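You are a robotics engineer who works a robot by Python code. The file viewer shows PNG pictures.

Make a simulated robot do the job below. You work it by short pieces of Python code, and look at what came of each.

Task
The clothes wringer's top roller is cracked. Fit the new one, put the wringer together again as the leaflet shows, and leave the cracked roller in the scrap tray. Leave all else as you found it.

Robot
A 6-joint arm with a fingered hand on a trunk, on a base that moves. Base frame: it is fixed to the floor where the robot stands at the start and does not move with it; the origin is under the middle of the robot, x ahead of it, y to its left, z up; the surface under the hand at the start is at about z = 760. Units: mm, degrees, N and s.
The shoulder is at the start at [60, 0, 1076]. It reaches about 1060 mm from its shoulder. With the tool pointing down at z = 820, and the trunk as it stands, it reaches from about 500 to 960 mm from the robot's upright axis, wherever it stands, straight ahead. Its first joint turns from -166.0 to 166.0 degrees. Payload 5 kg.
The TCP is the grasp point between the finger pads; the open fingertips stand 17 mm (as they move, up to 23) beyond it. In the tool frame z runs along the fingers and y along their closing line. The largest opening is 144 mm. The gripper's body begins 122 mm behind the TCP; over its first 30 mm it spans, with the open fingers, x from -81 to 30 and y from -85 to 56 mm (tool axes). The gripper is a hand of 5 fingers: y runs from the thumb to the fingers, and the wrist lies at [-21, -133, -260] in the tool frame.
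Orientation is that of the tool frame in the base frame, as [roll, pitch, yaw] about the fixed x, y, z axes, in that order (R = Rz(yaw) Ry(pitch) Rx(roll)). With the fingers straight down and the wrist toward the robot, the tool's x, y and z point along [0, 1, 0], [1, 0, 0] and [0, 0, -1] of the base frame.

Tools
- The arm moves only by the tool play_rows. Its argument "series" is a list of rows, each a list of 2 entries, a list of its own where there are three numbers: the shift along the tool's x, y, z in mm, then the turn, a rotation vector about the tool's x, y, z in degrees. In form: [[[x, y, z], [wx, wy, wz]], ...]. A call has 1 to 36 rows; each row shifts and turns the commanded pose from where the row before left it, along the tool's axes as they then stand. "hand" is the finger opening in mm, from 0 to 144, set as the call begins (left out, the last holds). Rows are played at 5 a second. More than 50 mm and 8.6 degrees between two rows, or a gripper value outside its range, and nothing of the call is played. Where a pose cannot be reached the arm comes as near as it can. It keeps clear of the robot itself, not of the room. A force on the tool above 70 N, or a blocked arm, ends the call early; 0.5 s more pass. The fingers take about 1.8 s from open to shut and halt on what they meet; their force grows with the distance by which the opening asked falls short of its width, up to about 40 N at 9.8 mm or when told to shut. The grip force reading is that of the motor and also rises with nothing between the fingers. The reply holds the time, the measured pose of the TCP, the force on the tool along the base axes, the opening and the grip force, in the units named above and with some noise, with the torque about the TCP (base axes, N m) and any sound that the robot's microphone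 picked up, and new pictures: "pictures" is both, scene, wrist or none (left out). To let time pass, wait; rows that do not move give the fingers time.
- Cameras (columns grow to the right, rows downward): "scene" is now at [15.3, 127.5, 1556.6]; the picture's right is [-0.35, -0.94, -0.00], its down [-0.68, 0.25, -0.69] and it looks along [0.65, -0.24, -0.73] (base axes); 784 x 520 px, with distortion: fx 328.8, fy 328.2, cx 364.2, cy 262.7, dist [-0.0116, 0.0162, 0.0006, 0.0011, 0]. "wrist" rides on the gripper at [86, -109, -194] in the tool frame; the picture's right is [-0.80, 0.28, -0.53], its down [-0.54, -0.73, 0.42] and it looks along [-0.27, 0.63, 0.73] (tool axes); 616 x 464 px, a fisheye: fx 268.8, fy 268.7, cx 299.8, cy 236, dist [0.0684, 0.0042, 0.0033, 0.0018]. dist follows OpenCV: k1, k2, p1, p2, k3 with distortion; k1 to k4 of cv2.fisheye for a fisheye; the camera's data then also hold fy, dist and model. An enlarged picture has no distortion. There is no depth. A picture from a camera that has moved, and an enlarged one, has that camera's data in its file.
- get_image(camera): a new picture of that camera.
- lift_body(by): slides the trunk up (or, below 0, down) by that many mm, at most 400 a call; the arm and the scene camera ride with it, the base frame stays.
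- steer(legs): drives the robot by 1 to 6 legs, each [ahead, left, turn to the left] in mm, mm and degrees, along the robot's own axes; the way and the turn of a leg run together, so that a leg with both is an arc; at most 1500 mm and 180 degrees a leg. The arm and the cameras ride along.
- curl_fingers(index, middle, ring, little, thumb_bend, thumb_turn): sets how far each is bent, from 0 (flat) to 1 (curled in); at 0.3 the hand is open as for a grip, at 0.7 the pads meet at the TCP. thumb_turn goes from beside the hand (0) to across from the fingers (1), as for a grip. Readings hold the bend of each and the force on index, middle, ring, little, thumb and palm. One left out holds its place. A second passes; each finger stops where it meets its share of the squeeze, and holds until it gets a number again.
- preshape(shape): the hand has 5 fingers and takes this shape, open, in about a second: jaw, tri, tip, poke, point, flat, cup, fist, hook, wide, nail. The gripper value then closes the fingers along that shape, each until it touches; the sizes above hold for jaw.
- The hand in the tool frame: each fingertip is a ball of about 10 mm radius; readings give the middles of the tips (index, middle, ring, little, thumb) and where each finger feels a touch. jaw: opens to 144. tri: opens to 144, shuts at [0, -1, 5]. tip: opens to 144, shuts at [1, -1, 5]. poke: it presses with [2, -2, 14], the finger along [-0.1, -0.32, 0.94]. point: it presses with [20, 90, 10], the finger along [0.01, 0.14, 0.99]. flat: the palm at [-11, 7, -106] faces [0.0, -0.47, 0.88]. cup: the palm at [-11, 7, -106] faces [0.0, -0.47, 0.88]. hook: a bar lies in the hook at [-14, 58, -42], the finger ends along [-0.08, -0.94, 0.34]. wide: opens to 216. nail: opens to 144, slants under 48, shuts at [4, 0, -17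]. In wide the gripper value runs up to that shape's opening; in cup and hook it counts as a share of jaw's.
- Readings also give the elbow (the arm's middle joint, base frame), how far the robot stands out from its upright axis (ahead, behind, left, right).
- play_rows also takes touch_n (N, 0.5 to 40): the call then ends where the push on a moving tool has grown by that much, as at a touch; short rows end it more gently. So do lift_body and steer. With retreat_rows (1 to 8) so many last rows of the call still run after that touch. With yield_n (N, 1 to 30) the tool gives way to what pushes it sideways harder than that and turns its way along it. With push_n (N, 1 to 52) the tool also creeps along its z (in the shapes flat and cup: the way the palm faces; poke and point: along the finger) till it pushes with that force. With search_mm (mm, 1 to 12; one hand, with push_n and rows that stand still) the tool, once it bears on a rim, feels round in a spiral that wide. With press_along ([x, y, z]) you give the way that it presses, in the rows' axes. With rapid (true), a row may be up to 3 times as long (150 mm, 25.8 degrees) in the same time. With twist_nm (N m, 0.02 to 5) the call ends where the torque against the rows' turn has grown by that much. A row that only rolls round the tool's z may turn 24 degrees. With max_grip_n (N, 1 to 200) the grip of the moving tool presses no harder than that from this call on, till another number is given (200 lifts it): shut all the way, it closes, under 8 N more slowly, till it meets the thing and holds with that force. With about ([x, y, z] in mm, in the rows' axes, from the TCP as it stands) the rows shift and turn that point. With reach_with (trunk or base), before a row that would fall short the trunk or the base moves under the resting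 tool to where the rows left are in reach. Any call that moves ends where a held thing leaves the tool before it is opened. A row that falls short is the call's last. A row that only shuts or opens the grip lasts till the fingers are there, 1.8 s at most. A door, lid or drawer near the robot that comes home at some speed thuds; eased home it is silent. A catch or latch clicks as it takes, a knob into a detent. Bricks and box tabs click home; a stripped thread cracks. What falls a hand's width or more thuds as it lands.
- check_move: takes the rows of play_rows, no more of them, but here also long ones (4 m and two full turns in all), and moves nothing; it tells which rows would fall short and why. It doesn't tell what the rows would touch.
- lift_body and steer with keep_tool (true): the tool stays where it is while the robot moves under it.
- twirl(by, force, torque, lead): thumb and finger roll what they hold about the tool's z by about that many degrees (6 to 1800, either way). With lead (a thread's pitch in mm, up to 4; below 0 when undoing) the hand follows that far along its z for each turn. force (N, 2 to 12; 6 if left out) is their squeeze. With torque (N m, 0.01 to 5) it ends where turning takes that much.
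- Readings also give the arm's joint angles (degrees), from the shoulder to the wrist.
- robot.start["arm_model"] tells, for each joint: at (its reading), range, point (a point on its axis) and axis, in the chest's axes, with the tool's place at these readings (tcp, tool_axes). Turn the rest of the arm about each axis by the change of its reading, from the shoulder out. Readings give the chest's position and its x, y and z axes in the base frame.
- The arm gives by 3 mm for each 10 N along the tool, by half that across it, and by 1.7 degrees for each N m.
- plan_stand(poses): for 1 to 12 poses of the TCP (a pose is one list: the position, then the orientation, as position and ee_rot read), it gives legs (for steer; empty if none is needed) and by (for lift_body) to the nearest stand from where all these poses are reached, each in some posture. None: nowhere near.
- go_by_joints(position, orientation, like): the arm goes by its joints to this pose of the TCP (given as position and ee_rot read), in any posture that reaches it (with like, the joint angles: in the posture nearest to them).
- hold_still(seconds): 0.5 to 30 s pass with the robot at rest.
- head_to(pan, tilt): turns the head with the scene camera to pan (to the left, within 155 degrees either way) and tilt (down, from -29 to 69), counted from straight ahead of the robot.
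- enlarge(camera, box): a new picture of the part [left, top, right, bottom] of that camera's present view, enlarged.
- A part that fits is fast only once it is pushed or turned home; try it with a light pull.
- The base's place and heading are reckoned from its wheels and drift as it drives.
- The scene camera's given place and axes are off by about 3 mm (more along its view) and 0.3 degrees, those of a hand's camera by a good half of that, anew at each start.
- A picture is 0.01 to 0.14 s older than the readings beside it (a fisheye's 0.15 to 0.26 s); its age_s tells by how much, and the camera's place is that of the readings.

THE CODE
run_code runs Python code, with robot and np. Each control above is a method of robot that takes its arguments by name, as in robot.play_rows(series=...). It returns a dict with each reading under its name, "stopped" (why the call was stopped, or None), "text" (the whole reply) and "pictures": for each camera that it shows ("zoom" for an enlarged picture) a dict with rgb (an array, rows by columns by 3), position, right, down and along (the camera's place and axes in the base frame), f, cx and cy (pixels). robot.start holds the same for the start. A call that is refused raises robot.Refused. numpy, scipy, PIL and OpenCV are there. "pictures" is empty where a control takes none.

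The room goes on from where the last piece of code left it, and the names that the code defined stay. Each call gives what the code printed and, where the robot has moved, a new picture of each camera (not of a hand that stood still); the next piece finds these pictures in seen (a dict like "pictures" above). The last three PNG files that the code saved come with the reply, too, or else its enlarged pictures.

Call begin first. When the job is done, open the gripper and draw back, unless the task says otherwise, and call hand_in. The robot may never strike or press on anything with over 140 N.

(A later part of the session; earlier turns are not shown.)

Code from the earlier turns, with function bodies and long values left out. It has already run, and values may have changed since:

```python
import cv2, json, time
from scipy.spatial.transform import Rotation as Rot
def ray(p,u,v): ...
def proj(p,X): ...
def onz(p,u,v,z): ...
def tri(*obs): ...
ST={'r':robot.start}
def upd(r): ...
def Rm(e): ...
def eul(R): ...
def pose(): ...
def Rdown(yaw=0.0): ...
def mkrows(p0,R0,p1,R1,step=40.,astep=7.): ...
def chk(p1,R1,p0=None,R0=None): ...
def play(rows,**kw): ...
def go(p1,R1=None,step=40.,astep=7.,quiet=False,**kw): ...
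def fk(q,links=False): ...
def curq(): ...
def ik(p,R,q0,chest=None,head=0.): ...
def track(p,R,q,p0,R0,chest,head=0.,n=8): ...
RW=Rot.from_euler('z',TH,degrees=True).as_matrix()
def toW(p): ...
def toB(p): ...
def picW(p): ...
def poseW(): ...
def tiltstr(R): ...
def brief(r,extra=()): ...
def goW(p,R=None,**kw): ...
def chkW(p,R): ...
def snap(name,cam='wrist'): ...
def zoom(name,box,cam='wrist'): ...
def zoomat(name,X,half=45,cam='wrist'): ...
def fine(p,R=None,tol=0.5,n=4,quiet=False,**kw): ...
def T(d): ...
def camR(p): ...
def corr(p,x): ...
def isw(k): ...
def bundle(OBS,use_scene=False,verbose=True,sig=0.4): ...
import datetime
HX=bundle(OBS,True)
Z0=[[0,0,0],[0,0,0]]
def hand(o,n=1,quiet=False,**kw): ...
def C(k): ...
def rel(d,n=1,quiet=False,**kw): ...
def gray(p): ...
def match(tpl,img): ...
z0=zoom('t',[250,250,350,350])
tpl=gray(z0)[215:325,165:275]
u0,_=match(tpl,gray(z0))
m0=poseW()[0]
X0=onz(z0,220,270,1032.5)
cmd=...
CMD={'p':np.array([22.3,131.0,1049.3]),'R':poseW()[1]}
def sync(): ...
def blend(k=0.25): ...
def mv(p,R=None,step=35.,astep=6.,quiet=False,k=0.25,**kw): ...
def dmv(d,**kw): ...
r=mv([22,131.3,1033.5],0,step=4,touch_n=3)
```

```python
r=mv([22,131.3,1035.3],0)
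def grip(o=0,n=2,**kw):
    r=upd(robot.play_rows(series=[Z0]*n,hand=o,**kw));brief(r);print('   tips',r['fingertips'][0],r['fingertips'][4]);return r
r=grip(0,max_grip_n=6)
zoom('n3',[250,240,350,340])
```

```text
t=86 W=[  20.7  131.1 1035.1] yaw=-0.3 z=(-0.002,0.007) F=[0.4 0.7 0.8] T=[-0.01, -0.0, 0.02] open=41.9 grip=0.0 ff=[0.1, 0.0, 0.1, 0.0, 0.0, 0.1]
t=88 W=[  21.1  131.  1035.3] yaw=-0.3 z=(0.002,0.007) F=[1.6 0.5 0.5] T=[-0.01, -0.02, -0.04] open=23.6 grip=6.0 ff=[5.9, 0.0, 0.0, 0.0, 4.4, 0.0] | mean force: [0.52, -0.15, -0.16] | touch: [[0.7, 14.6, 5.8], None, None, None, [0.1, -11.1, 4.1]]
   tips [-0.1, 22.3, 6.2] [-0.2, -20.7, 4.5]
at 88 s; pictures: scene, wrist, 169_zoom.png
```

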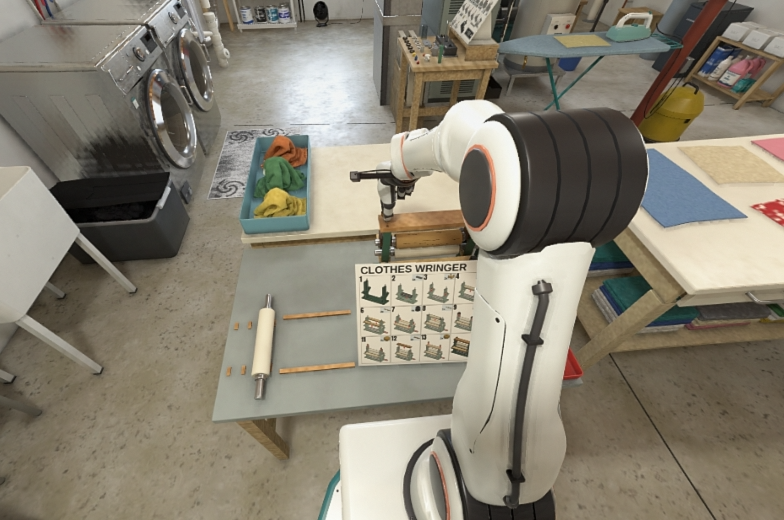

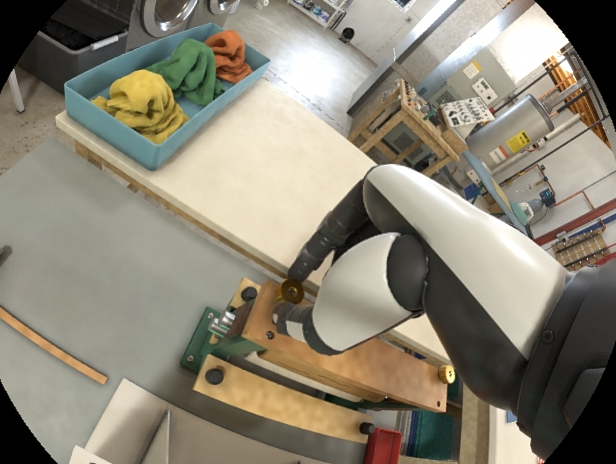

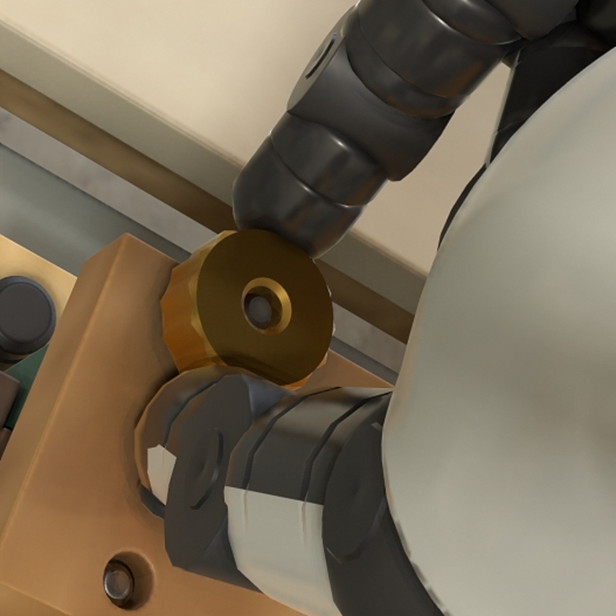

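```python
r=dmv([1,0.2,0])
r=upd(robot.twirl(by=-360,force=8,lead=-1));print(r['text']);brief(r)
zoom('n4',[250,240,350,340])
```

```text
t=89 W=[  21.7  130.7 1035.2] yaw=-0.3 z=(0.000,0.007) F=[ 0.2 -1.8  0.7] T=[-0.03, -0.01, -0.01] open=23.7 grip=5.9 ff=[5.3, 0.0, 0.0, 0.0, 5.6, 0.0] | touch: [[0.3, 13.7, 6.4], None, None, None, [0.4, -12.4, 3.9]]
time: 91.2
position: [847.5, -154.9, 1035.1]
ee_rot: [180.0, -0.4, 77.2]
wrist_force: [0.2, -1.9, -0.5]
mean force: [-0.31, -1.38, 0.34]
wrist_torque: [0.03, 0.02, 0.07]
opening: 24.3
grip_force: 8.1
shape: tip
bend: [0.63, 1.0, 1.0, 1.0, 0.64, 1.0]
finger forces: [6.7, 0.0, 0.0, 0.1, 7.0, 0.0]
fingertips: [[-0.1, 21.8, 4.6], [-12.2, -2.6, -83.8], [-34.8, -6.3, -93.5], [-52.0, -7.4, -100.5], [-0.2, -20.7, 4.5]]
touch: [[-0.1, 13.9, 4.5], -, -, -, [-0.1, -12.0, 3.6]]
joint angles: [-0.8, 19.3, 0.0, 105.0, -7.0, 21.6, -2.6]
elbow: [356.5, -75.6, 1492.5]
trunk travel left (down, up): [-582.0, 8.0]
robot x, y, heading: [147.2, -31.5, -12.1]
stands out: [771.0, 319.0, 319.0, 319.0]
chest position: [151.1, -32.6, 1172.5]
chest axes: [[0.9772, -0.2123, -0.0012], [0.2123, 0.9772, -0.0003], [0.0012, 0.0001, 1.0]]
head pan, tilt: [-5.1, 50.0]
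fingers rolled: 0.0
strokes: 0
stopped: the wrist has no room to roll
t=91 W=[  21.7  130.9 1035.1] yaw=-0.3 z=(0.000,0.007) F=[ 0.6 -1.8 -0.5] T=[0.02, 0.03, 0.07] open=24.3 grip=8.1 ff=[6.7, 0.0, 0.0, 0.1, 7.0, 0.0] STOP:the wrist has no room to roll | mean force: [-0.31, -1.38, 0.34] | touch: [[-0.1, 13.9, 4.5], None, None, None, [-0.1, -12.0, 3.6]] | fingers rolled: 0.0 | strokes: 0
at 91 s; pictures: scene, wrist, 173_zoom.png
```

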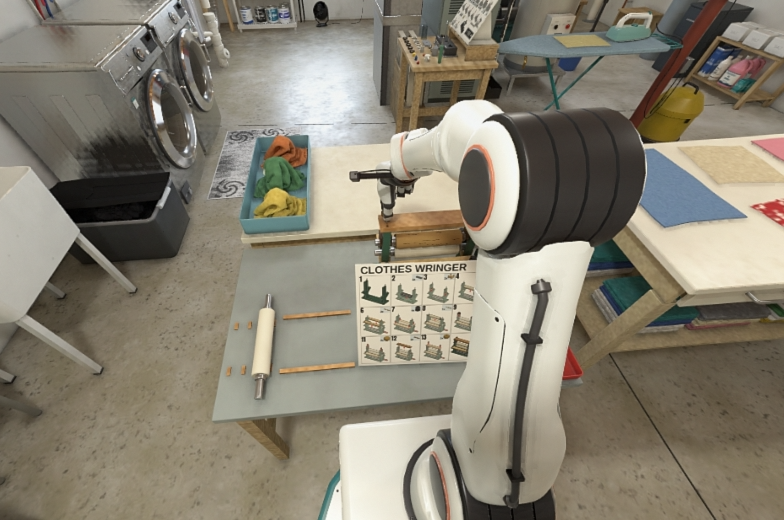

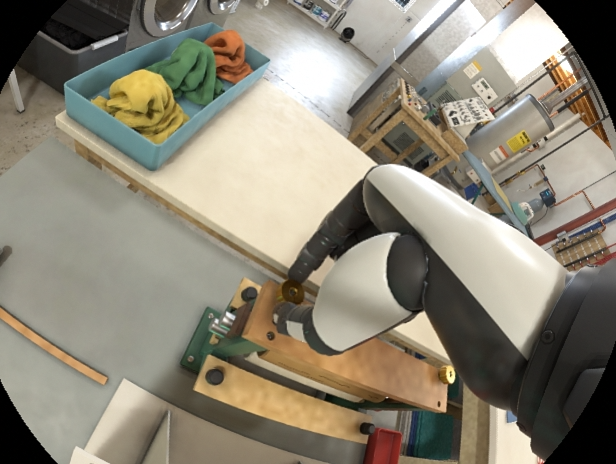

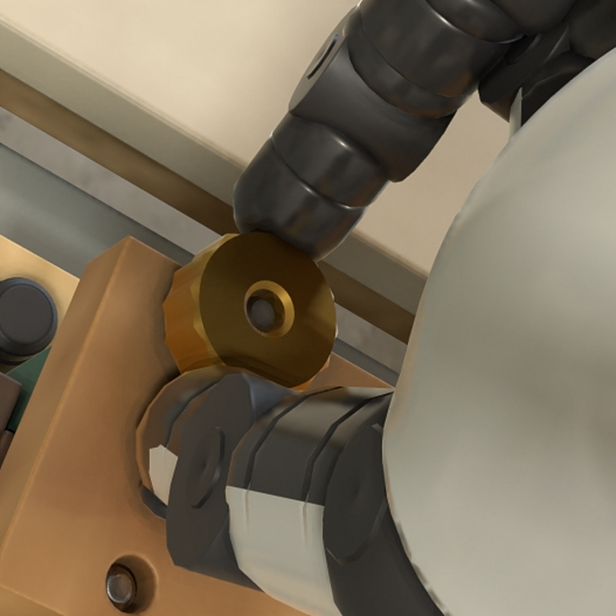

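```python
HEAD=np.degrees(np.arctan2(ST['r']['chest axes'][0][1],ST['r']['chest axes'][0][0]))
def ikW(p,R,q0=None,dz=0):
    if np.isscalar(R): R=Rdown(R)
    ch=np.array(ST['r']['chest position'])+[0,0,dz]
    return ik(toB(p),RW@R,curq() if q0 is None else q0,ch,HEAD)
def sweep(p,yaws,dz=0,q0=None):
    q=curq() if q0 is None else q0
    for y in yaws:
        q,e=ikW(p,y,q,dz);print('   ',y,q,round(e,1))
for p in ([23,131,1035],[23,-129,1035]):
  for dz in (0,-200):
    print(p,dz);sweep(p,range(0,-121,-20),dz);sweep(p,range(20,101,20),dz)
```

```text
[23, 131, 1035] 0
    0 [ -0.8  19.2 105.   -7.4  21.7  -2.8] 0.0
    -20 [ -6.   19.8 104.3 -44.3  30.8  47.2] 0.0
    -40 [-10.4  23.1  99.5 -57.4  48.   68.5] 0.0
    -60 [-13.3  28.5  91.3 -61.7  66.9  78.7] 0.0
    -80 [-14.5  35.6  80.2 -64.   86.   84.6] 0.0
    -100 [-14.1  43.7  66.7 -66.7 105.8  87.8] 0.0
    -120 [-12.5  52.9  50.9 -72.2 127.5  87.8] 0.0
    20 [  4.   21.6 101.7  25.9  30.2 -57.9] 0.0
    40 [  7.5  26.3  94.6  30.7  47.1 -88.4] 0.0
    60 [   9.3   32.9   84.5   24.7   65.8 -109.5] 0.0
    80 [   9.4   40.6   71.9   14.6   85.2 -128.1] 0.0
    100 [   8.2   49.4   56.9    1.5  105.7 -147.4] 0.0
[23, 131, 1035] -200
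    0 [ -0.8  10.5  87.5 -14.7  52.5 -12.4] 0.0
    -20 [ -6.   11.1  86.7 -35.9  58.3  19.3] 0.0
    -40 [-10.4  15.   81.7 -52.1  72.7  40.4] 0.0
    -60 [-13.3  21.6  72.7 -63.5  91.5  52.2] 0.0
    -80 [-14.5  30.6  59.6 -74.1 113.3  56.6] 0.0
    -100 [-14.1  42.6  40.4 -91.3 142.2  50. ] 0.0
    -120 [ -12.6   46.6   34.6 -105.6  164.    47.4] 24.6
    20 [  4.   13.2  84.    3.1  58.  -47.2] 0.0
    40 [  7.5  18.9  76.5  10.3  72.  -76.5] 0.0
    60 [   9.3   27.1   64.9    8.6   90.6 -101. ] 0.0
    80 [   9.4   37.7   48.5   -0.1  113.2 -124.2] 0.0
    100 [   8.2   58.9   11.8  -27.8  156.5 -159.6] 1.2
[23, -129, 1035] 0
    0 [ 26.2  27.6  92.7  23.6  34.3 -58.9] 0.0
    -20 [21.8 24.9 96.8 -3.6 24.7 -9.9] 0.0
    -40 [ 17.   25.1  96.5 -39.3  31.5  39.3] 0.0
    -60 [ 12.7  28.2  91.8 -54.8  48.1  62.8] 0.0
    -80 [  9.8  33.7  83.2 -60.7  67.2  73.9] 0.0
    -100 [  8.5  41.1  71.  -64.4  87.4  79.5] 0.0
    -120 [  8.7  50.6  55.  -69.3 109.4  81.1] 0.0
    20 [ 29.3  32.7  84.7  27.2  51.5 -88. ] 0.0
    40 [  30.9   40.    73.    21.2   71.  -109. ] 0.0
    60 [  30.9   49.1   57.6   10.7   92.2 -128.2] 0.0
    80 [  29.7   61.5   35.7   -4.9  117.8 -149.6] 0.0
    100 [  27.3   67.6   24.4  -20.1  135.3 -172. ] 21.0
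[23, -129, 1035] -200
    0 [ 26.2  20.5  74.4   2.8  61.7 -49.9] 0.0
    -20 [ 21.8  17.2  78.8 -13.2  54.9 -16.7] 0.0
    -40 [ 17.   17.5  78.5 -33.8  59.4  14.6] 0.0
    -60 [ 12.7  21.2  73.4 -50.5  73.1  36. ] 0.0
    -80 [  9.8  28.1  63.4 -63.   92.2  47.6] 0.0
    -100 [  8.5  38.5  47.2 -75.7 115.9  50.2] 0.0
    -120 [   8.6   59.    11.8 -112.   162.2   22.7] 4.6
    20 [ 29.3  26.9  65.1   8.5  76.8 -78. ] 0.0
    40 [  30.9   36.7   50.1    5.5   97.4 -102.1] 0.0
    60 [  30.9   58.9   11.8  -11.   134.1 -128.3] 0.0
    80 [  30.1   59.6   11.8  -21.5  148.6 -155.5] 31.2
    100 [  27.6   53.2   23.9  -25.5  147.4 -172. ] 66.9
at 91 s; pictures: none, as the robot has not moved
```

```python
r=hand(42,3)
r=mv([23,131.5,1110],0)
r=upd(robot.lift_body(by=-200,keep_tool=True));brief(r,['joint angles','chest position','elbow']);sync()
r=mv([23,131.5,1070],0)
print(r['text'])
```

```text
t=93 W=[  21.5  130.7 1035.1] yaw=-0.3 z=(-0.000,-0.002) F=[-0.5 -1.2 -0.4] T=[-0.02, -0.01, 0.03] open=43.6 grip=0.0 ff=[0.1, 0.0, 0.0, 0.0, 0.1, 0.1] | mean force: [-0.11, -0.35, 0.2] | fingertips: [[0.9, 31.4, 5.5], [-11.6, -6.0, -68.3], [-34.7, -9.1, -79.6], [-52.1, -12.1, -87.6], [-0.9, -31.7, 3.7]]
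t=94 W=[  24.2  131.  1106.4] yaw=-0.3 z=(-0.000,-0.003) F=[ 1.2 -0.3 -0.3] T=[-0.01, -0.03, 0.0] open=43.6 grip=0.2 ff=[0.0, 0.0, 0.0, 0.1, 0.0, 0.2]
t=98 W=[  25.5  130.8 1106.7] yaw=-0.3 z=(0.002,-0.002) F=[ 0.  -0.2  0.5] T=[0.05, -0.02, -0.03] open=43.6 grip=0.2 ff=[0.1, 0.0, 0.0, 0.0, 0.0, 0.1] | joint angles: [-1.0, 11.4, 0.0, 76.4, -18.8, 64.7, -15.7] | chest position: [150.3, -32.8, 973.6] | elbow: [315.1, -65.0, 1312.2]
t=98 W=[  20.8  131.4 1071.1] yaw=0.3 z=(-0.002,-0.000) F=[ 0.3 -0.   0.5] T=[0.02, 0.01, 0.0] open=43.6 grip=0.1 ff=[0.0, 0.0, 0.0, 0.2, 0.1, 0.0]
time: 98.3
position: [846.8, -154.2, 1071.1]
ee_rot: [-179.9, 0.0, 77.8]
wrist_force: [0.3, -0.1, 0.5]
wrist_torque: [0.02, 0.01, 0.0]
opening: 43.6
grip_force: 0.1
shape: tip
bend: [0.58, 0.93, 0.95, 0.96, 0.58, 1.0]
finger forces: [0.0, 0.0, 0.0, 0.2, 0.1, 0.0]
fingertips: [[0.9, 31.4, 5.5], [-11.5, -6.4, -66.6], [-35.3, -9.3, -78.6], [-52.3, -11.6, -87.2], [-0.9, -31.7, 3.7]]
joint angles: [-1.1, 10.3, 0.0, 82.9, -16.6, 58.2, -14.1]
elbow: [307.9, -65.4, 1313.4]
joints allow a turn about the tool's z of: [90.0, -90.0]
trunk travel left (down, up): [-382.0, 208.0]
robot x, y, heading: [147.2, -31.5, -12.1]
stands out: [775.0, 319.0, 319.0, 319.0]
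chest position: [150.2, -32.8, 973.7]
chest axes: [[0.9772, -0.2123, -0.001], [0.2123, 0.9772, -0.0005], [0.0011, 0.0002, 1.0]]
head pan, tilt: [-5.1, 50.0]
at 98 s; pictures: scene, wrist
```

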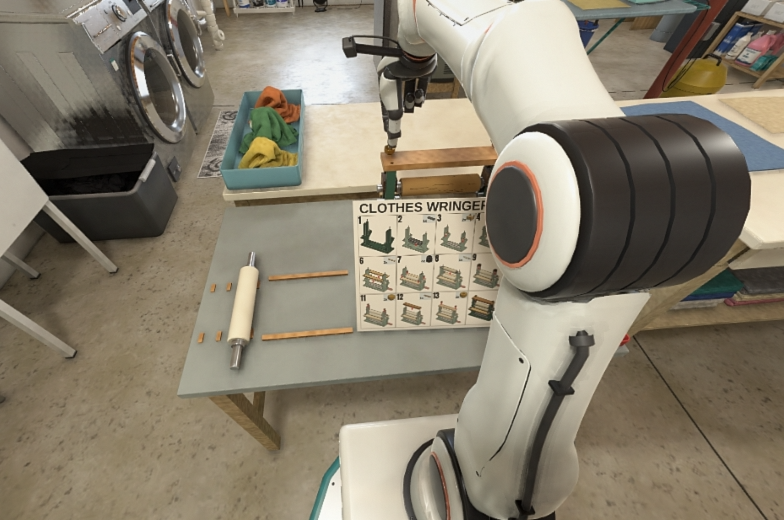

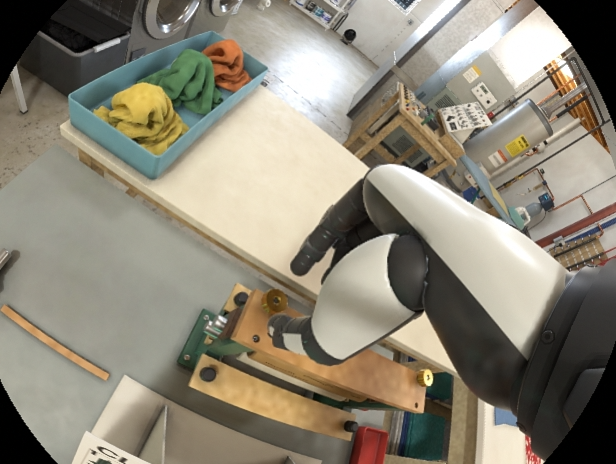

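```python
def inTool(p):
    pc,Rc=poseW();q=dict(p);q['position']=Rc.T@(p['position']-pc)
    for k in('right','down','along'): q[k]=Rc.T@p[k]
    return q
upd(robot.hold_still(seconds=0.5))
BOX=[250,240,350,340]
ZT=inTool(zoom('t',BOX));print({k:np.round(v,4).tolist() for k,v in ZT.items() if k!='rgb'})
print('nut in tool from n4',onz(ZT,269,308,1.7),onz(corr(ZT,HX[:6]),269,308,1.7),' n3',onz(ZT,266,305,1.7))
r=mv([23,131.5,1045],0)
r=mv([23,131.5,1035.3],0,step=4,touch_n=3)
r=grip(0,max_grip_n=6)
zoom('n5',BOX)
```

```text
{'position': [87.5981, -108.4634, -193.7642], 'right': [-0.7957, 0.283, -0.5355], 'down': [-0.5431, -0.7248, 0.4237], 'along': [-0.2681, 0.628, 0.7306], 'f': 1570.4, 'cx': 306.4, 'cy': -23.3, 'age_s': 0.174}
nut in tool from n4 [2.2 1.5 1.7] [ 2.1 -0.3  1.7]  n3 [2.9 1.7 1.7]
t=99 W=[  21.4  132.2 1044.2] yaw=0.3 z=(-0.002,-0.000) F=[-0.2 -0.2 -0.2] T=[-0.02, -0.02, -0.03] open=43.6 grip=0.0 ff=[0.0, 0.0, 0.0, 0.0, 0.0, 0.0]
t=100 W=[  22.6  132.4 1035.2] yaw=0.3 z=(-0.002,-0.000) F=[-0.   0.2 -0.4] T=[0.01, -0.01, -0.01] open=43.6 grip=0.1 ff=[0.0, 0.0, 0.0, 0.0, 0.1, 0.1]
t=102 W=[  22.7  130.7 1034.6] yaw=0.3 z=(-0.002,-0.002) F=[ 2.6 -1.1  0.3] T=[-0.02, -0.04, 0.0] open=22.7 grip=5.8 ff=[6.2, 0.0, 0.1, 0.0, 3.9, 0.0] | mean force: [0.94, -0.2, 0.08] | touch: [[-0.4, 12.9, 5.3], None, None, None, [0.3, -12.9, 3.8]]
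   tips [1.1, 20.7, 5.5] [1.0, -22.6, 4.7]
at 102 s; pictures: scene, wrist, 181_zoom.png, 185_zoom.png
```

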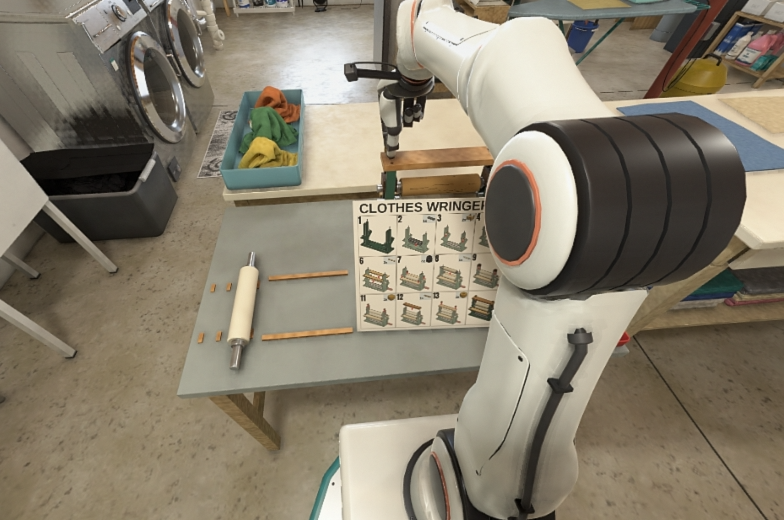

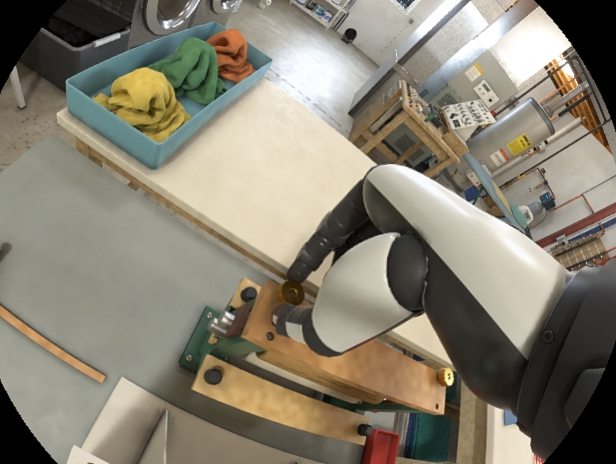

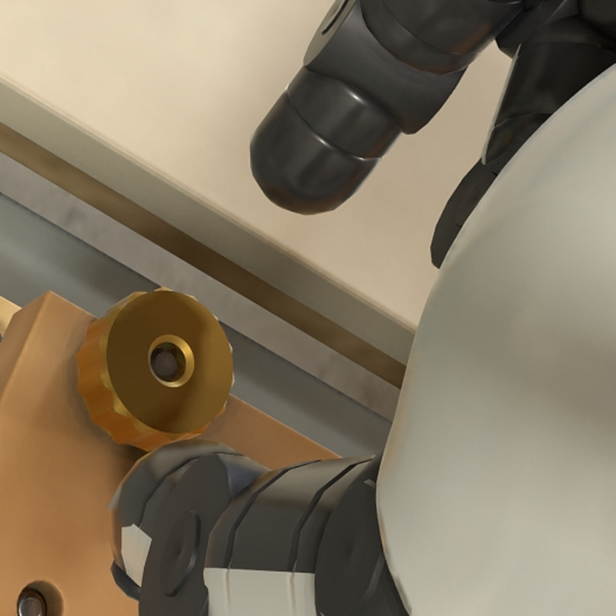

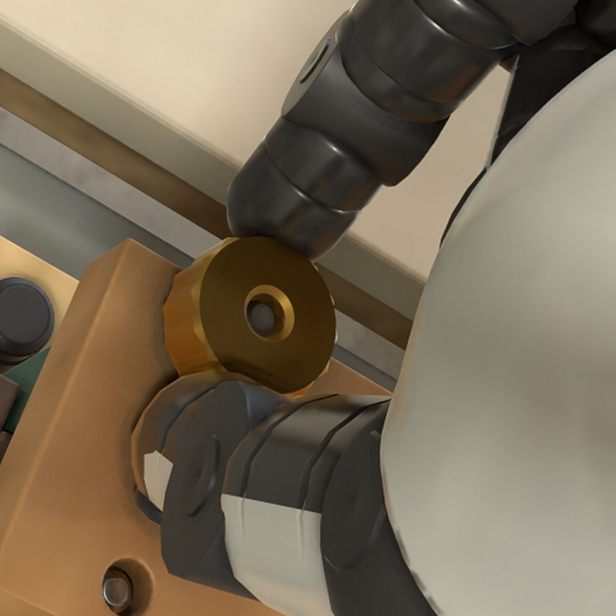

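```python
ZT['position']=np.array([85.5,-109,-194.])
r=upd(robot.twirl(by=-360,force=8,lead=-1));brief(r,['joint angles'])
zoom('n6',BOX)
```

```text
t=155 W=[  25.1  131.3 1035.5] yaw=60.6 z=(-0.005,0.003) F=[-0.3 -0.1  0.3] T=[-0.01, 0.01, 0.01] open=49.3 grip=0.1 ff=[0.1, 0.0, 0.0, 0.0, 0.0, 0.0] | mean force: [-0.15, 0.53, -0.05] | fingers rolled: -360.0 | strokes: 4 | joint angles: [9.2, 27.7, 0.0, 63.9, 8.3, 91.4, -101.4]
at 155 s; pictures: scene, wrist, 188_zoom.png
```

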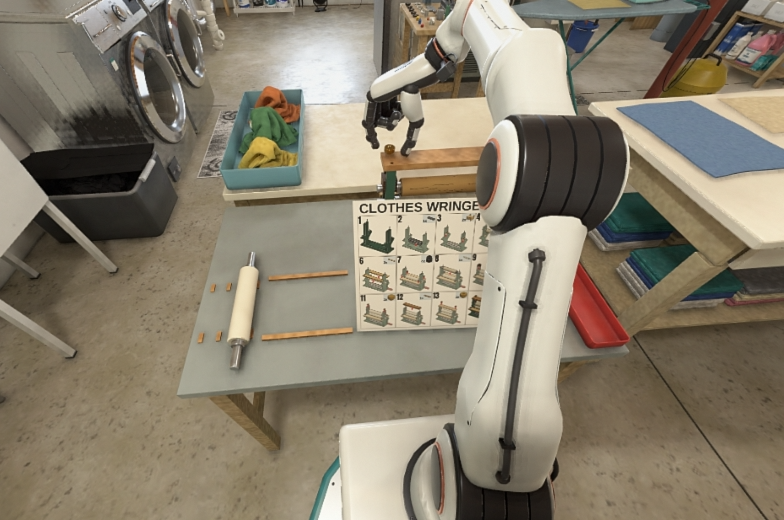

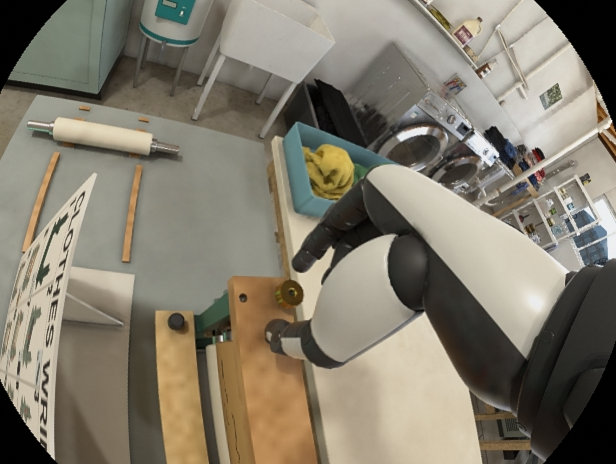

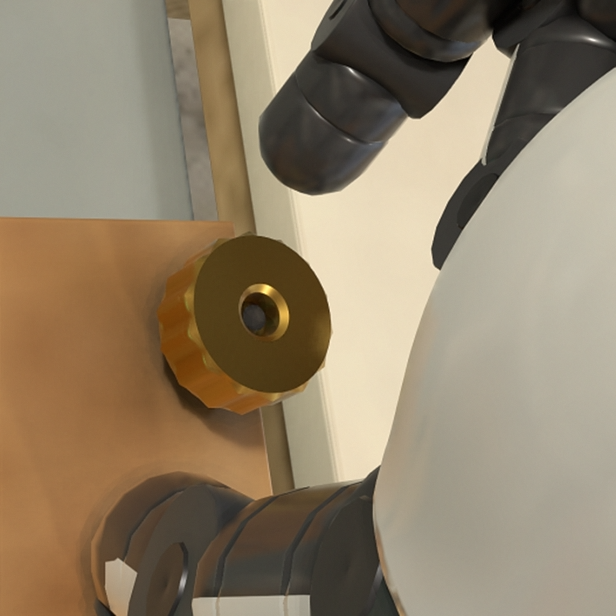

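```python
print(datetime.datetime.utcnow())
zoom('s5',[360,130,420,170],'scene')
r=upd(robot.twirl(by=-720,force=8,lead=-1));brief(r,['joint angles'])
zoom('n7',BOX)
zoom('s6',[360,130,420,170],'scene')
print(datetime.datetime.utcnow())
```

```text
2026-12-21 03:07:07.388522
t=228 W=[  24.2  133.1 1037.1] yaw=69.8 z=(-0.013,-0.006) F=[ 1.2 -0.7  0. ] T=[0.01, -0.01, -0.01] open=48.0 grip=0.0 ff=[0.0, 0.0, 0.0, 0.0, 0.0, 0.0] | mean force: [-0.29, 0.33, -0.04] | fingers rolled: -490.0 | strokes: 6 | joint angles: [9.0, 32.9, 0.0, 55.7, 4.1, 102.2, -111.4]
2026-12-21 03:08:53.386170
at 229 s; pictures: scene, wrist, 190_zoom.png, 192_zoom.png, 193_zoom.png
```

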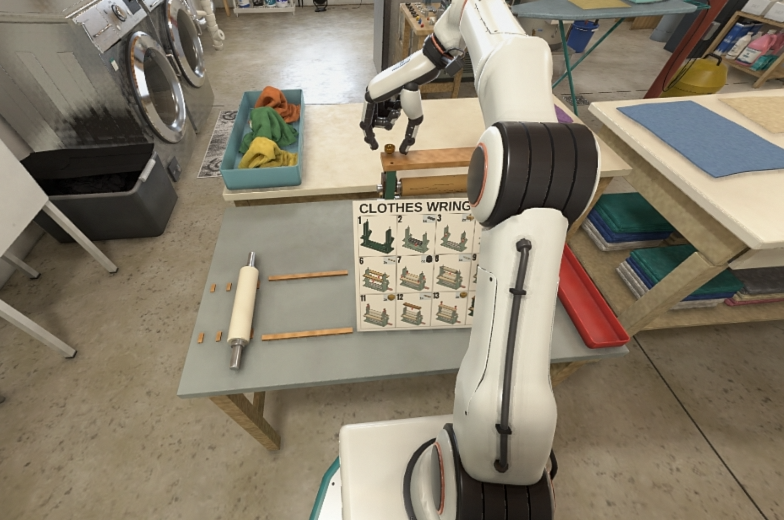

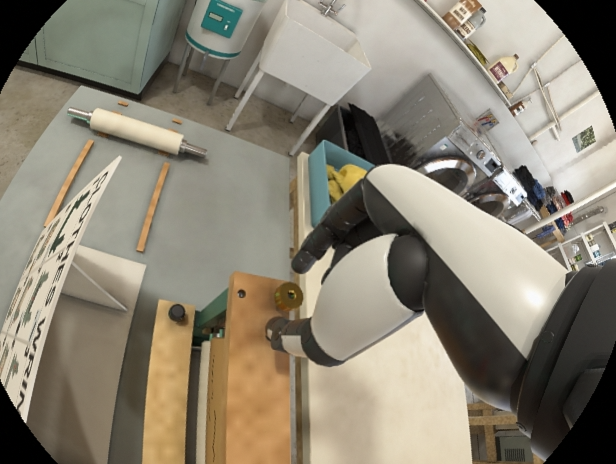

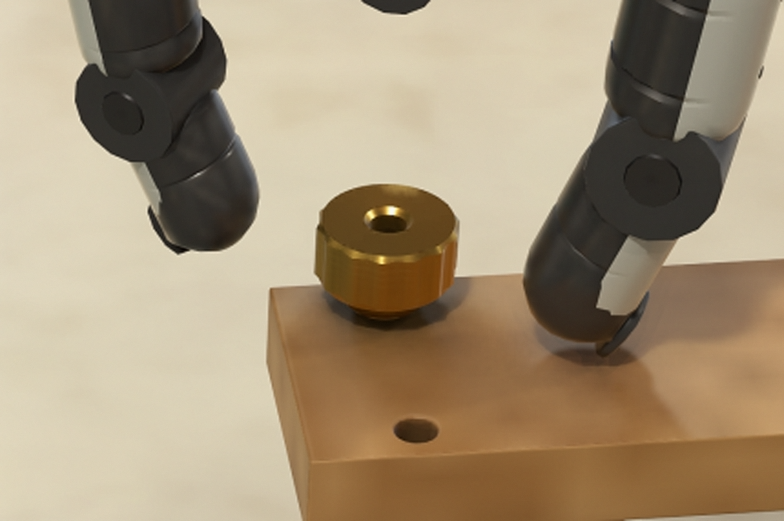

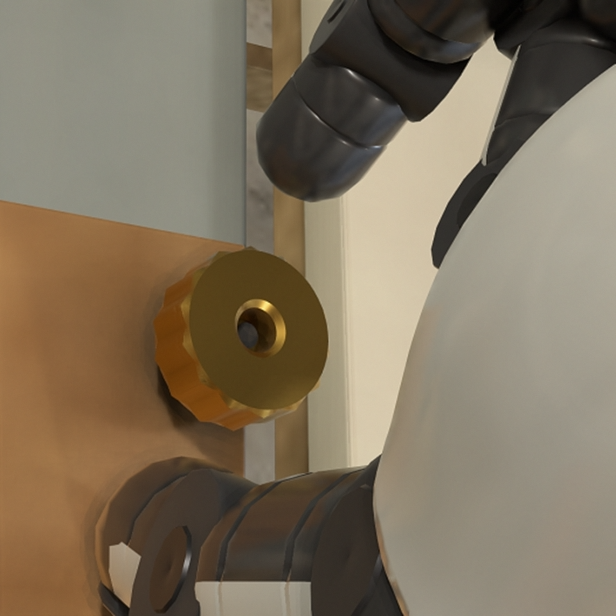

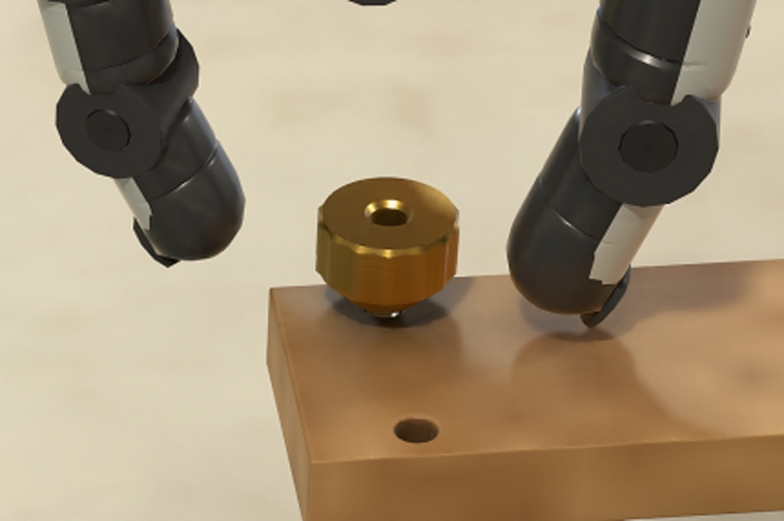

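```python
def tcenter(r):
    t=r.get('touch')
    if not t or t[0] is None or t[4] is None: return None
    return (np.array(t[0])+np.array(t[4]))/2
def recenter(gain=0.8):
    sync()
    r=grip(0,max_grip_n=6);c=tcenter(r)
    if c is None: print('no touch');return None
    R=poseW()[1];d=R@np.array([c[0],c[1],0])*gain
    print('   centre in tool',c,'world',poseW()[0]+R@c)
    if np.linalg.norm(d)>1.0:
        hand(40,3,quiet=True);yaw=np.degrees(np.arctan2(R[1,1],R[0,1]));mv(CMD['p']+d*[1,1,0],float(yaw),quiet=True)
        r=grip(0,max_grip_n=6);print('   centre in tool',tcenter(r))
    return r
for i in range(2):
    recenter()
    r=upd(robot.twirl(by=-1080,force=8,lead=-1));brief(r)
    zoom('s7_%d'%i,[360,130,420,170],'scene')
    if r['stopped']: break
zoom('n8',BOX)
```

```text
t=231 W=[  24.2  133.3 1036.5] yaw=69.8 z=(-0.013,-0.006) F=[ 1.3  0.4 -0.2] T=[0.02, -0.01, -0.01] open=20.8 grip=6.2 ff=[5.9, 0.0, 0.1, 0.0, 5.0, 0.0] | mean force: [0.46, 0.03, 0.05] | touch: [[0.3, 10.0, 6.1], None, None, None, [0.2, -13.3, 5.0]]
   tips [1.0, 18.3, 6.5] [0.0, -23.6, 3.6]
   centre in tool [ 0.2 -1.7  5.5] world [  23.3  131.8 1031. ]
t=235 W=[  24.5  131.6 1036.5] yaw=69.8 z=(0.002,0.001) F=[-0.5  2.2 -0.9] T=[0.03, -0.04, 0.02] open=19.0 grip=5.6 ff=[7.5, 0.0, 0.0, 0.0, 5.6, 0.1] | mean force: [0.59, 0.5, -0.01] | touch: [[0.4, 9.8, 5.7], None, None, None, [0.8, -13.9, 3.4]]
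   tips [1.2, 18.2, 6.3] [0.9, -22.7, 4.0]
   centre in tool [ 0.6 -2.   4.5]
t=299 W=[  23.3  131.3 1040.9] yaw=69.7 z=(0.020,-0.007) F=[-0.4 -0.1 -0.7] T=[0.01, -0.01, -0.01] open=26.0 grip=0.0 ff=[2.1, 0.0, 0.0, 0.0, 1.5, 0.0] | mean force: [-0.31, 0.91, 0.19] | touch: [[1.5, 13.3, 4.9], None, None, None, [-1.5, -11.0, 4.8]] | fingers rolled: -480.0 | strokes: 6
t=300 W=[  23.4  131.4 1040.9] yaw=69.6 z=(0.020,-0.006) F=[0.7 0.2 0.1] T=[-0.02, -0.0, 0.02] open=25.0 grip=5.9 ff=[4.5, 0.0, 0.0, 0.0, 3.9, 0.1] | mean force: [0.01, 0.71, -0.09] | touch: [[2.7, 12.3, 5.4], None, None, None, [-0.2, -10.3, 5.5]]
   tips [0.9, 21.2, 5.7] [0.2, -20.1, 3.6]
   centre in tool [1.2 1.  5.5] world [  22.7  132.7 1035.4]
t=305 W=[  22.3  131.1 1039.7] yaw=69.7 z=(0.004,-0.005) F=[-0.2 -1.8  2.4] T=[-0.02, 0.01, -0.04] open=19.1 grip=6.0 ff=[4.7, 0.0, 0.0, 0.0, 7.2, 0.1] | mean force: [-0.22, -0.37, 0.19] | touch: [[2.5, 11.6, 5.7], None, None, None, [-1.6, -11.5, 4.8]]
   tips [0.8, 20.0, 6.0] [0.0, -21.2, 3.9]
   centre in tool [0.4 0.  5.2]
t=366 W=[  24.5  131.5 1052.4] yaw=69.3 z=(0.008,0.001) F=[0.9 0.3 1.3] T=[0.02, -0.03, -0.01] open=0.5 grip=4.4 ff=[3.8, 0.0, 0.0, 0.1, 0.0, 0.1] STOP:the grip shut on nothing | touch: [[-0.8, 8.2, 13.2], None, None, None, None] | fingers rolled: -360.0 | strokes: 5
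at 366 s; pictures: scene, wrist, 200_zoom.png, 206_zoom.png, 207_zoom.png
```

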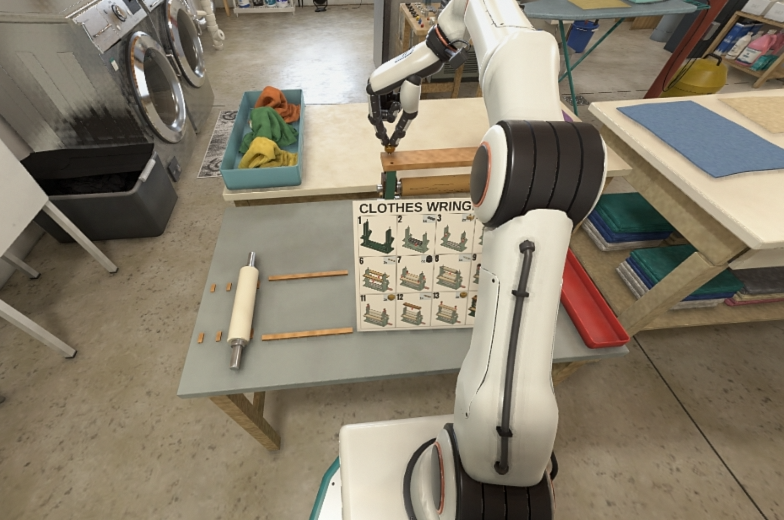

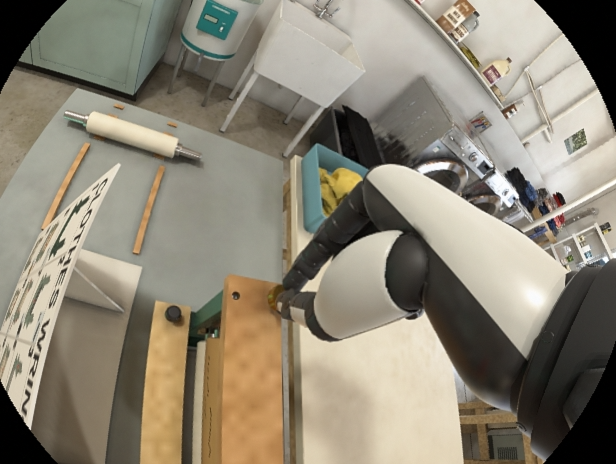

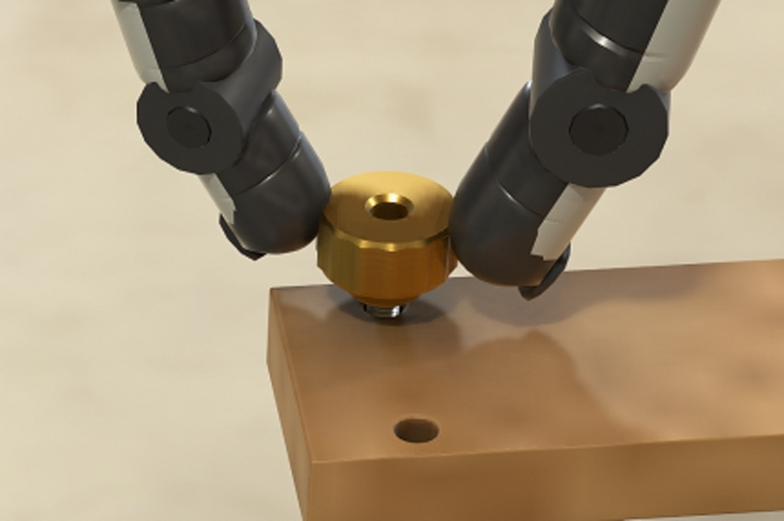

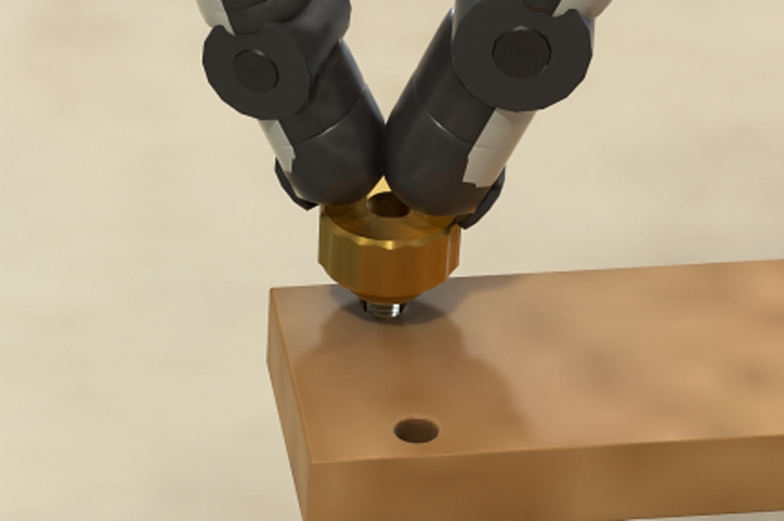

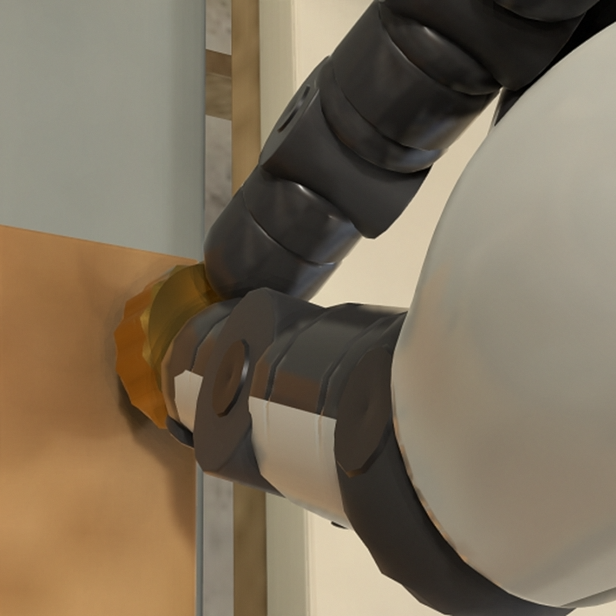

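```python
sync();hand(42,3);sync()
NL=np.array([23,131.5])
r=mv([*NL,1045],60.)
r=mv([*NL,1036.5],60.,step=4,touch_n=3)
for y in (60.,30.,0.,-30.,-60.):
    mv([*NL,1036.5],y,astep=8,quiet=True,k=0.1)
    r=grip(0,max_grip_n=5);print(y,tcenter(r),CMD['p'],poseW()[0]+poseW()[1]@tcenter(r))
    hand(40,2,quiet=True)
zoom('n9',BOX)
```

```text
t=368 W=[  24.5  131.3 1052.1] yaw=69.3 z=(0.008,0.001) F=[0.  0.4 0. ] T=[0.02, -0.01, -0.04] open=41.7 grip=0.1 ff=[0.0, 0.0, 0.0, 0.0, 0.1, 0.0] | mean force: [0.26, 0.0, 0.38] | fingertips: [[-0.2, 30.6, 6.5], [-11.9, -4.9, -66.8], [-34.8, -9.4, -78.0], [-51.1, -11.5, -87.7], [0.3, -33.0, 4.2]]
t=368 W=[  21.9  131.  1046. ] yaw=60.1 z=(-0.002,0.001) F=[ 0.7 -0.2 -0.6] T=[-0.01, -0.0, 0.01] open=41.7 grip=0.2 ff=[0.1, 0.0, 0.0, 0.0, 0.0, 0.0]
t=369 W=[  22.9  131.3 1035.2] yaw=60.2 z=(-0.000,-0.000) F=[-0.4  0.7  0.5] T=[0.03, -0.0, 0.01] open=41.7 grip=0.1 ff=[0.0, 0.0, 0.1, 0.0, 0.1, 0.0]
t=371 W=[  23.5  132.1 1037.1] yaw=60.2 z=(0.002,-0.001) F=[2.3 1.2 0. ] T=[0.04, 0.01, 0.02] open=18.8 grip=5.1 ff=[5.9, 0.0, 0.0, 0.0, 4.2, 0.1] | mean force: [0.41, 0.58, 0.18] | touch: [[-1.0, 11.6, 6.8], None, None, None, [2.3, -12.8, 4.2]]
   tips [0.7, 19.3, 5.8] [0.1, -22.6, 4.1]
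60.0 [ 0.6 -0.6  5.5] [  23.   131.5 1036.4] [  22.6  131.9 1031.6]
t=377 W=[  22.5  133.  1037.2] yaw=29.9 z=(0.005,-0.001) F=[3.3 0.1 0.1] T=[0.01, -0.03, 0.02] open=19.4 grip=5.2 ff=[6.5, 0.0, 0.1, 0.0, 3.7, 0.0] | mean force: [0.72, 0.19, 0.16] | touch: [[1.2, 12.2, 6.0], None, None, None, [0.2, -12.3, 5.1]]
   tips [1.1, 20.1, 6.2] [0.4, -21.8, 3.9]
30.0 [ 0.7 -0.1  5.5] [  23.   131.6 1036.6] [  22.2  133.6 1031.6]
t=381 W=[  23.1  130.4 1034.9] yaw=0.0 z=(0.007,-0.003) F=[0.4 0.1 0.4] T=[0.03, 0.02, 0.01] open=22.1 grip=4.9 ff=[4.8, 0.1, 0.1, 0.0, 5.2, 0.0] | mean force: [0.17, 0.1, -0.09] | touch: [[2.8, 11.6, 5.6], None, None, None, [-1.1, -13.5, 4.2]]
   tips [1.8, 19.9, 5.8] [0.3, -22.2, 3.3]
0.0 [ 0.8 -1.   4.9] [  23.   131.4 1036.4] [  22.2  131.2 1030. ]
t=386 W=[  23.1  130.2 1035.3] yaw=-29.8 z=(0.003,0.002) F=[ 1.2 -0.8 -0.4] T=[-0.03, 0.0, -0.02] open=20.3 grip=5.0 ff=[5.9, 0.1, 0.0, 0.0, 4.5, 0.0] | mean force: [0.38, -0.44, -0.01] | touch: [[0.2, 11.8, 6.0], None, None, None, [3.6, -14.0, 4.4]]
   tips [1.1, 18.9, 7.1] [1.1, -23.3, 4.4]
-30.0 [ 1.9 -1.1  5.2] [  23.   131.4 1036.4] [  23.1  132.4 1030.1]
t=390 W=[  23.7  131.  1036. ] yaw=-60.0 z=(0.004,-0.004) F=[-0.5 -0.2  0.2] T=[-0.0, 0.01, 0.02] open=20.0 grip=5.0 ff=[4.9, 0.0, 0.0, 0.1, 4.9, 0.0] | mean force: [0.06, 0.09, 0.02] | touch: [[0.8, 11.5, 6.0], None, None, None, [0.5, -12.5, 4.5]]
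   tips [1.6, 18.7, 4.5] [0.4, -22.0, 4.3]
-60.0 [ 0.7 -0.5  5.2] [  23.1  131.4 1036.5] [  24.   131.8 1030.7]
at 392 s; pictures: scene, wrist, 227_zoom.png
```

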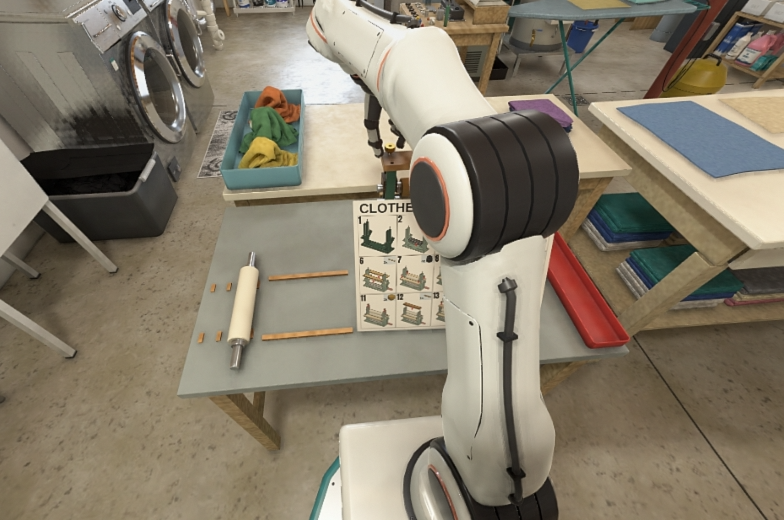

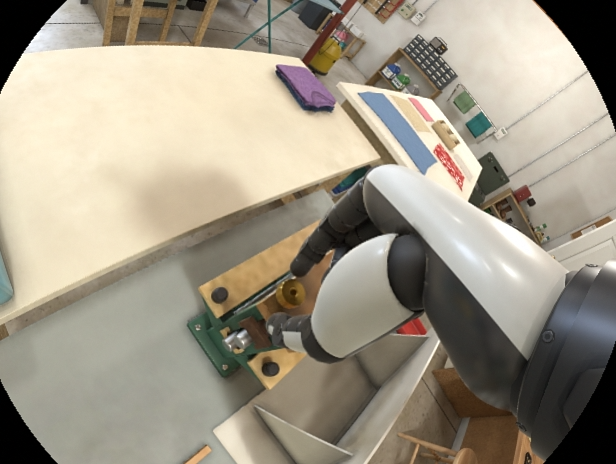

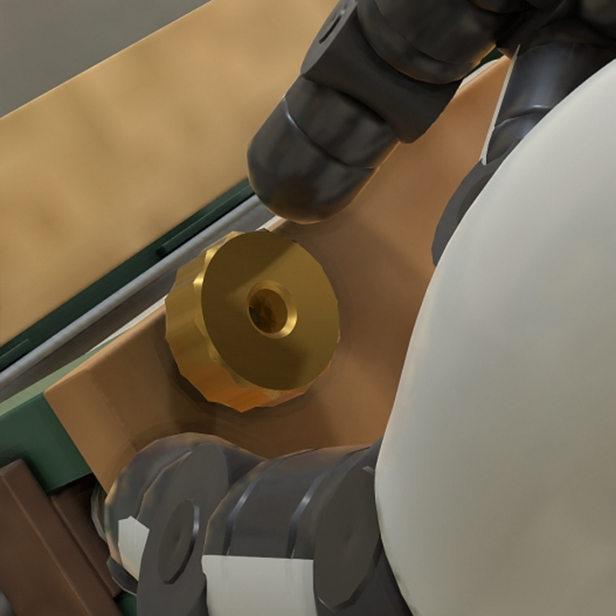

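```python
def meanF(n=3):
    r=upd(robot.play_rows(series=[Z0]*n));return RW.T@np.array(r.get('mean force',r['wrist_force'])),r
def stroke_off(xy,z,y0=-60.,y1=60.,pull=2.5,g=8,pitch=1.0):
    mv([*xy,z],y0,astep=8.4,quiet=True,k=0.05)
    r=upd(robot.play_rows(series=[Z0]*2,hand=0,max_grip_n=g));c=tcenter(r);o0=r['opening']
    if c is None: print('no touch');brief(r);return z,None
    z+=pitch*(y1-y0)/360
    r=mv([*xy,z],y1,astep=8.4,quiet=True,k=0.0)
    if r['stopped']: brief(r);return z,None
    F1=RW.T@np.array(r['wrist_force']);T1=r['wrist_torque'][2]
    F=None
    if pull:
        mv([*xy,z+pull],y1,quiet=True,k=0);F,r=meanF()
    print('z=%.1f c=%s open=%.1f/%.1f Fturn=%s Tz=%.2f pullF=%s c2=%s'%(z,c,o0,r['opening'],F1,T1,F,tcenter(r)))
    return z,F
zL=1036.5
zL,F=stroke_off(NL,zL)
zoom('s8',[360,130,420,170],'scene')
```

```text
z=1036.8 c=[ 1.2 -0.9  5.2] open=20.1/17.4 Fturn=[1.  1.8 0.6] Tz=0.01 pullF=[ 0.6  1.6 -0.8] c2=[ 0.9 -0.1  5.5]
at 399 s; pictures: scene, wrist, 234_zoom.png
```

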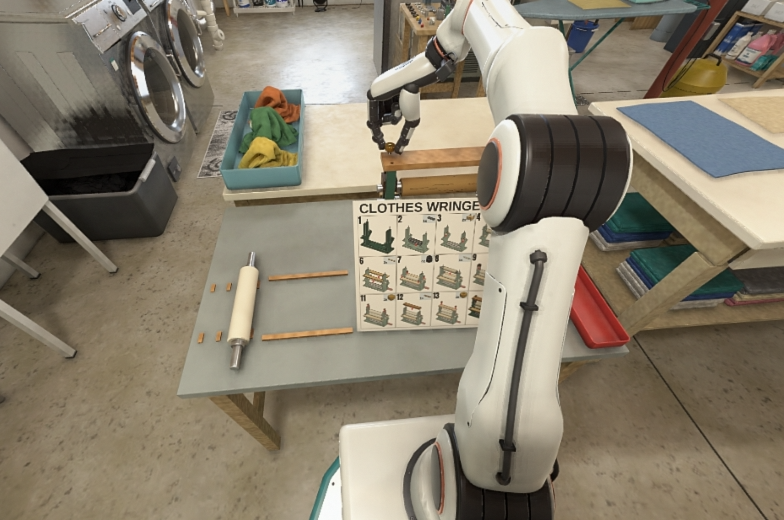

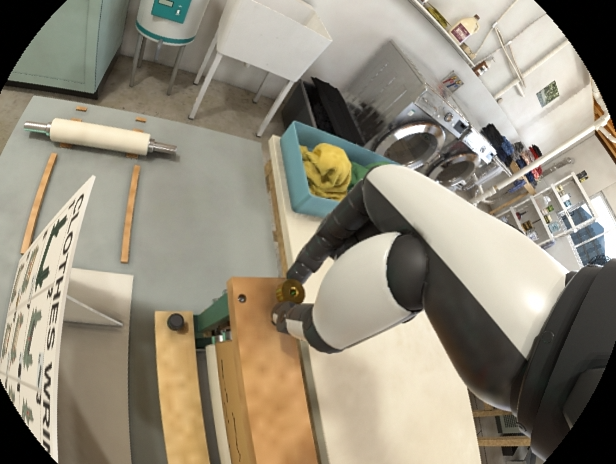

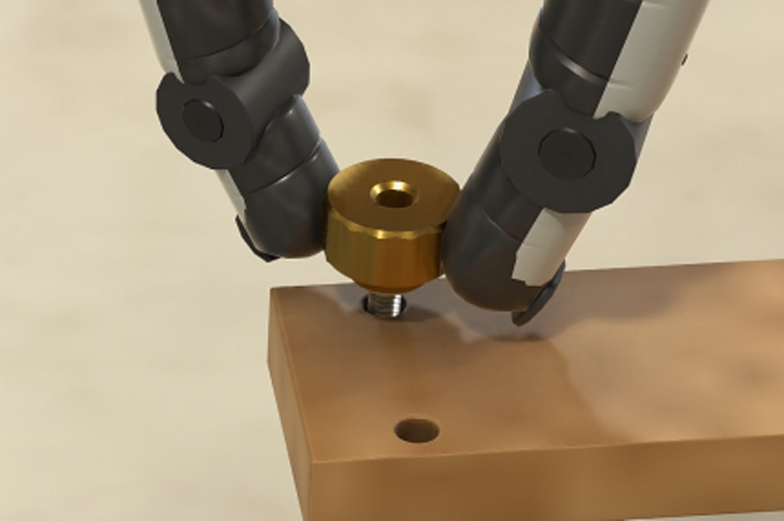

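```python
for i in range(3):
    r=dmv([0,0,2],quiet=True,k=0);F,r=meanF();print(CMD['p'],F,tcenter(r),r['opening'])
    if F[2]<-3: break
zoom('s9',[360,130,420,170],'scene');zoom('n10',BOX)
```

```text
[  23.   131.5 1041.3] [ 0.6  1.5 -1.2] [0.4 0.2 4.7] 17.4
[  23.   131.5 1043.3] [ 0.3  0.1 -0.6] [0.2 0.3 5.1] 17.4
[  23.   131.5 1045.3] [ 1.1  1.5 -1.1] [0.4 0.  5. ] 17.4
at 403 s; pictures: scene, wrist, 242_zoom.png, 243_zoom.png
```

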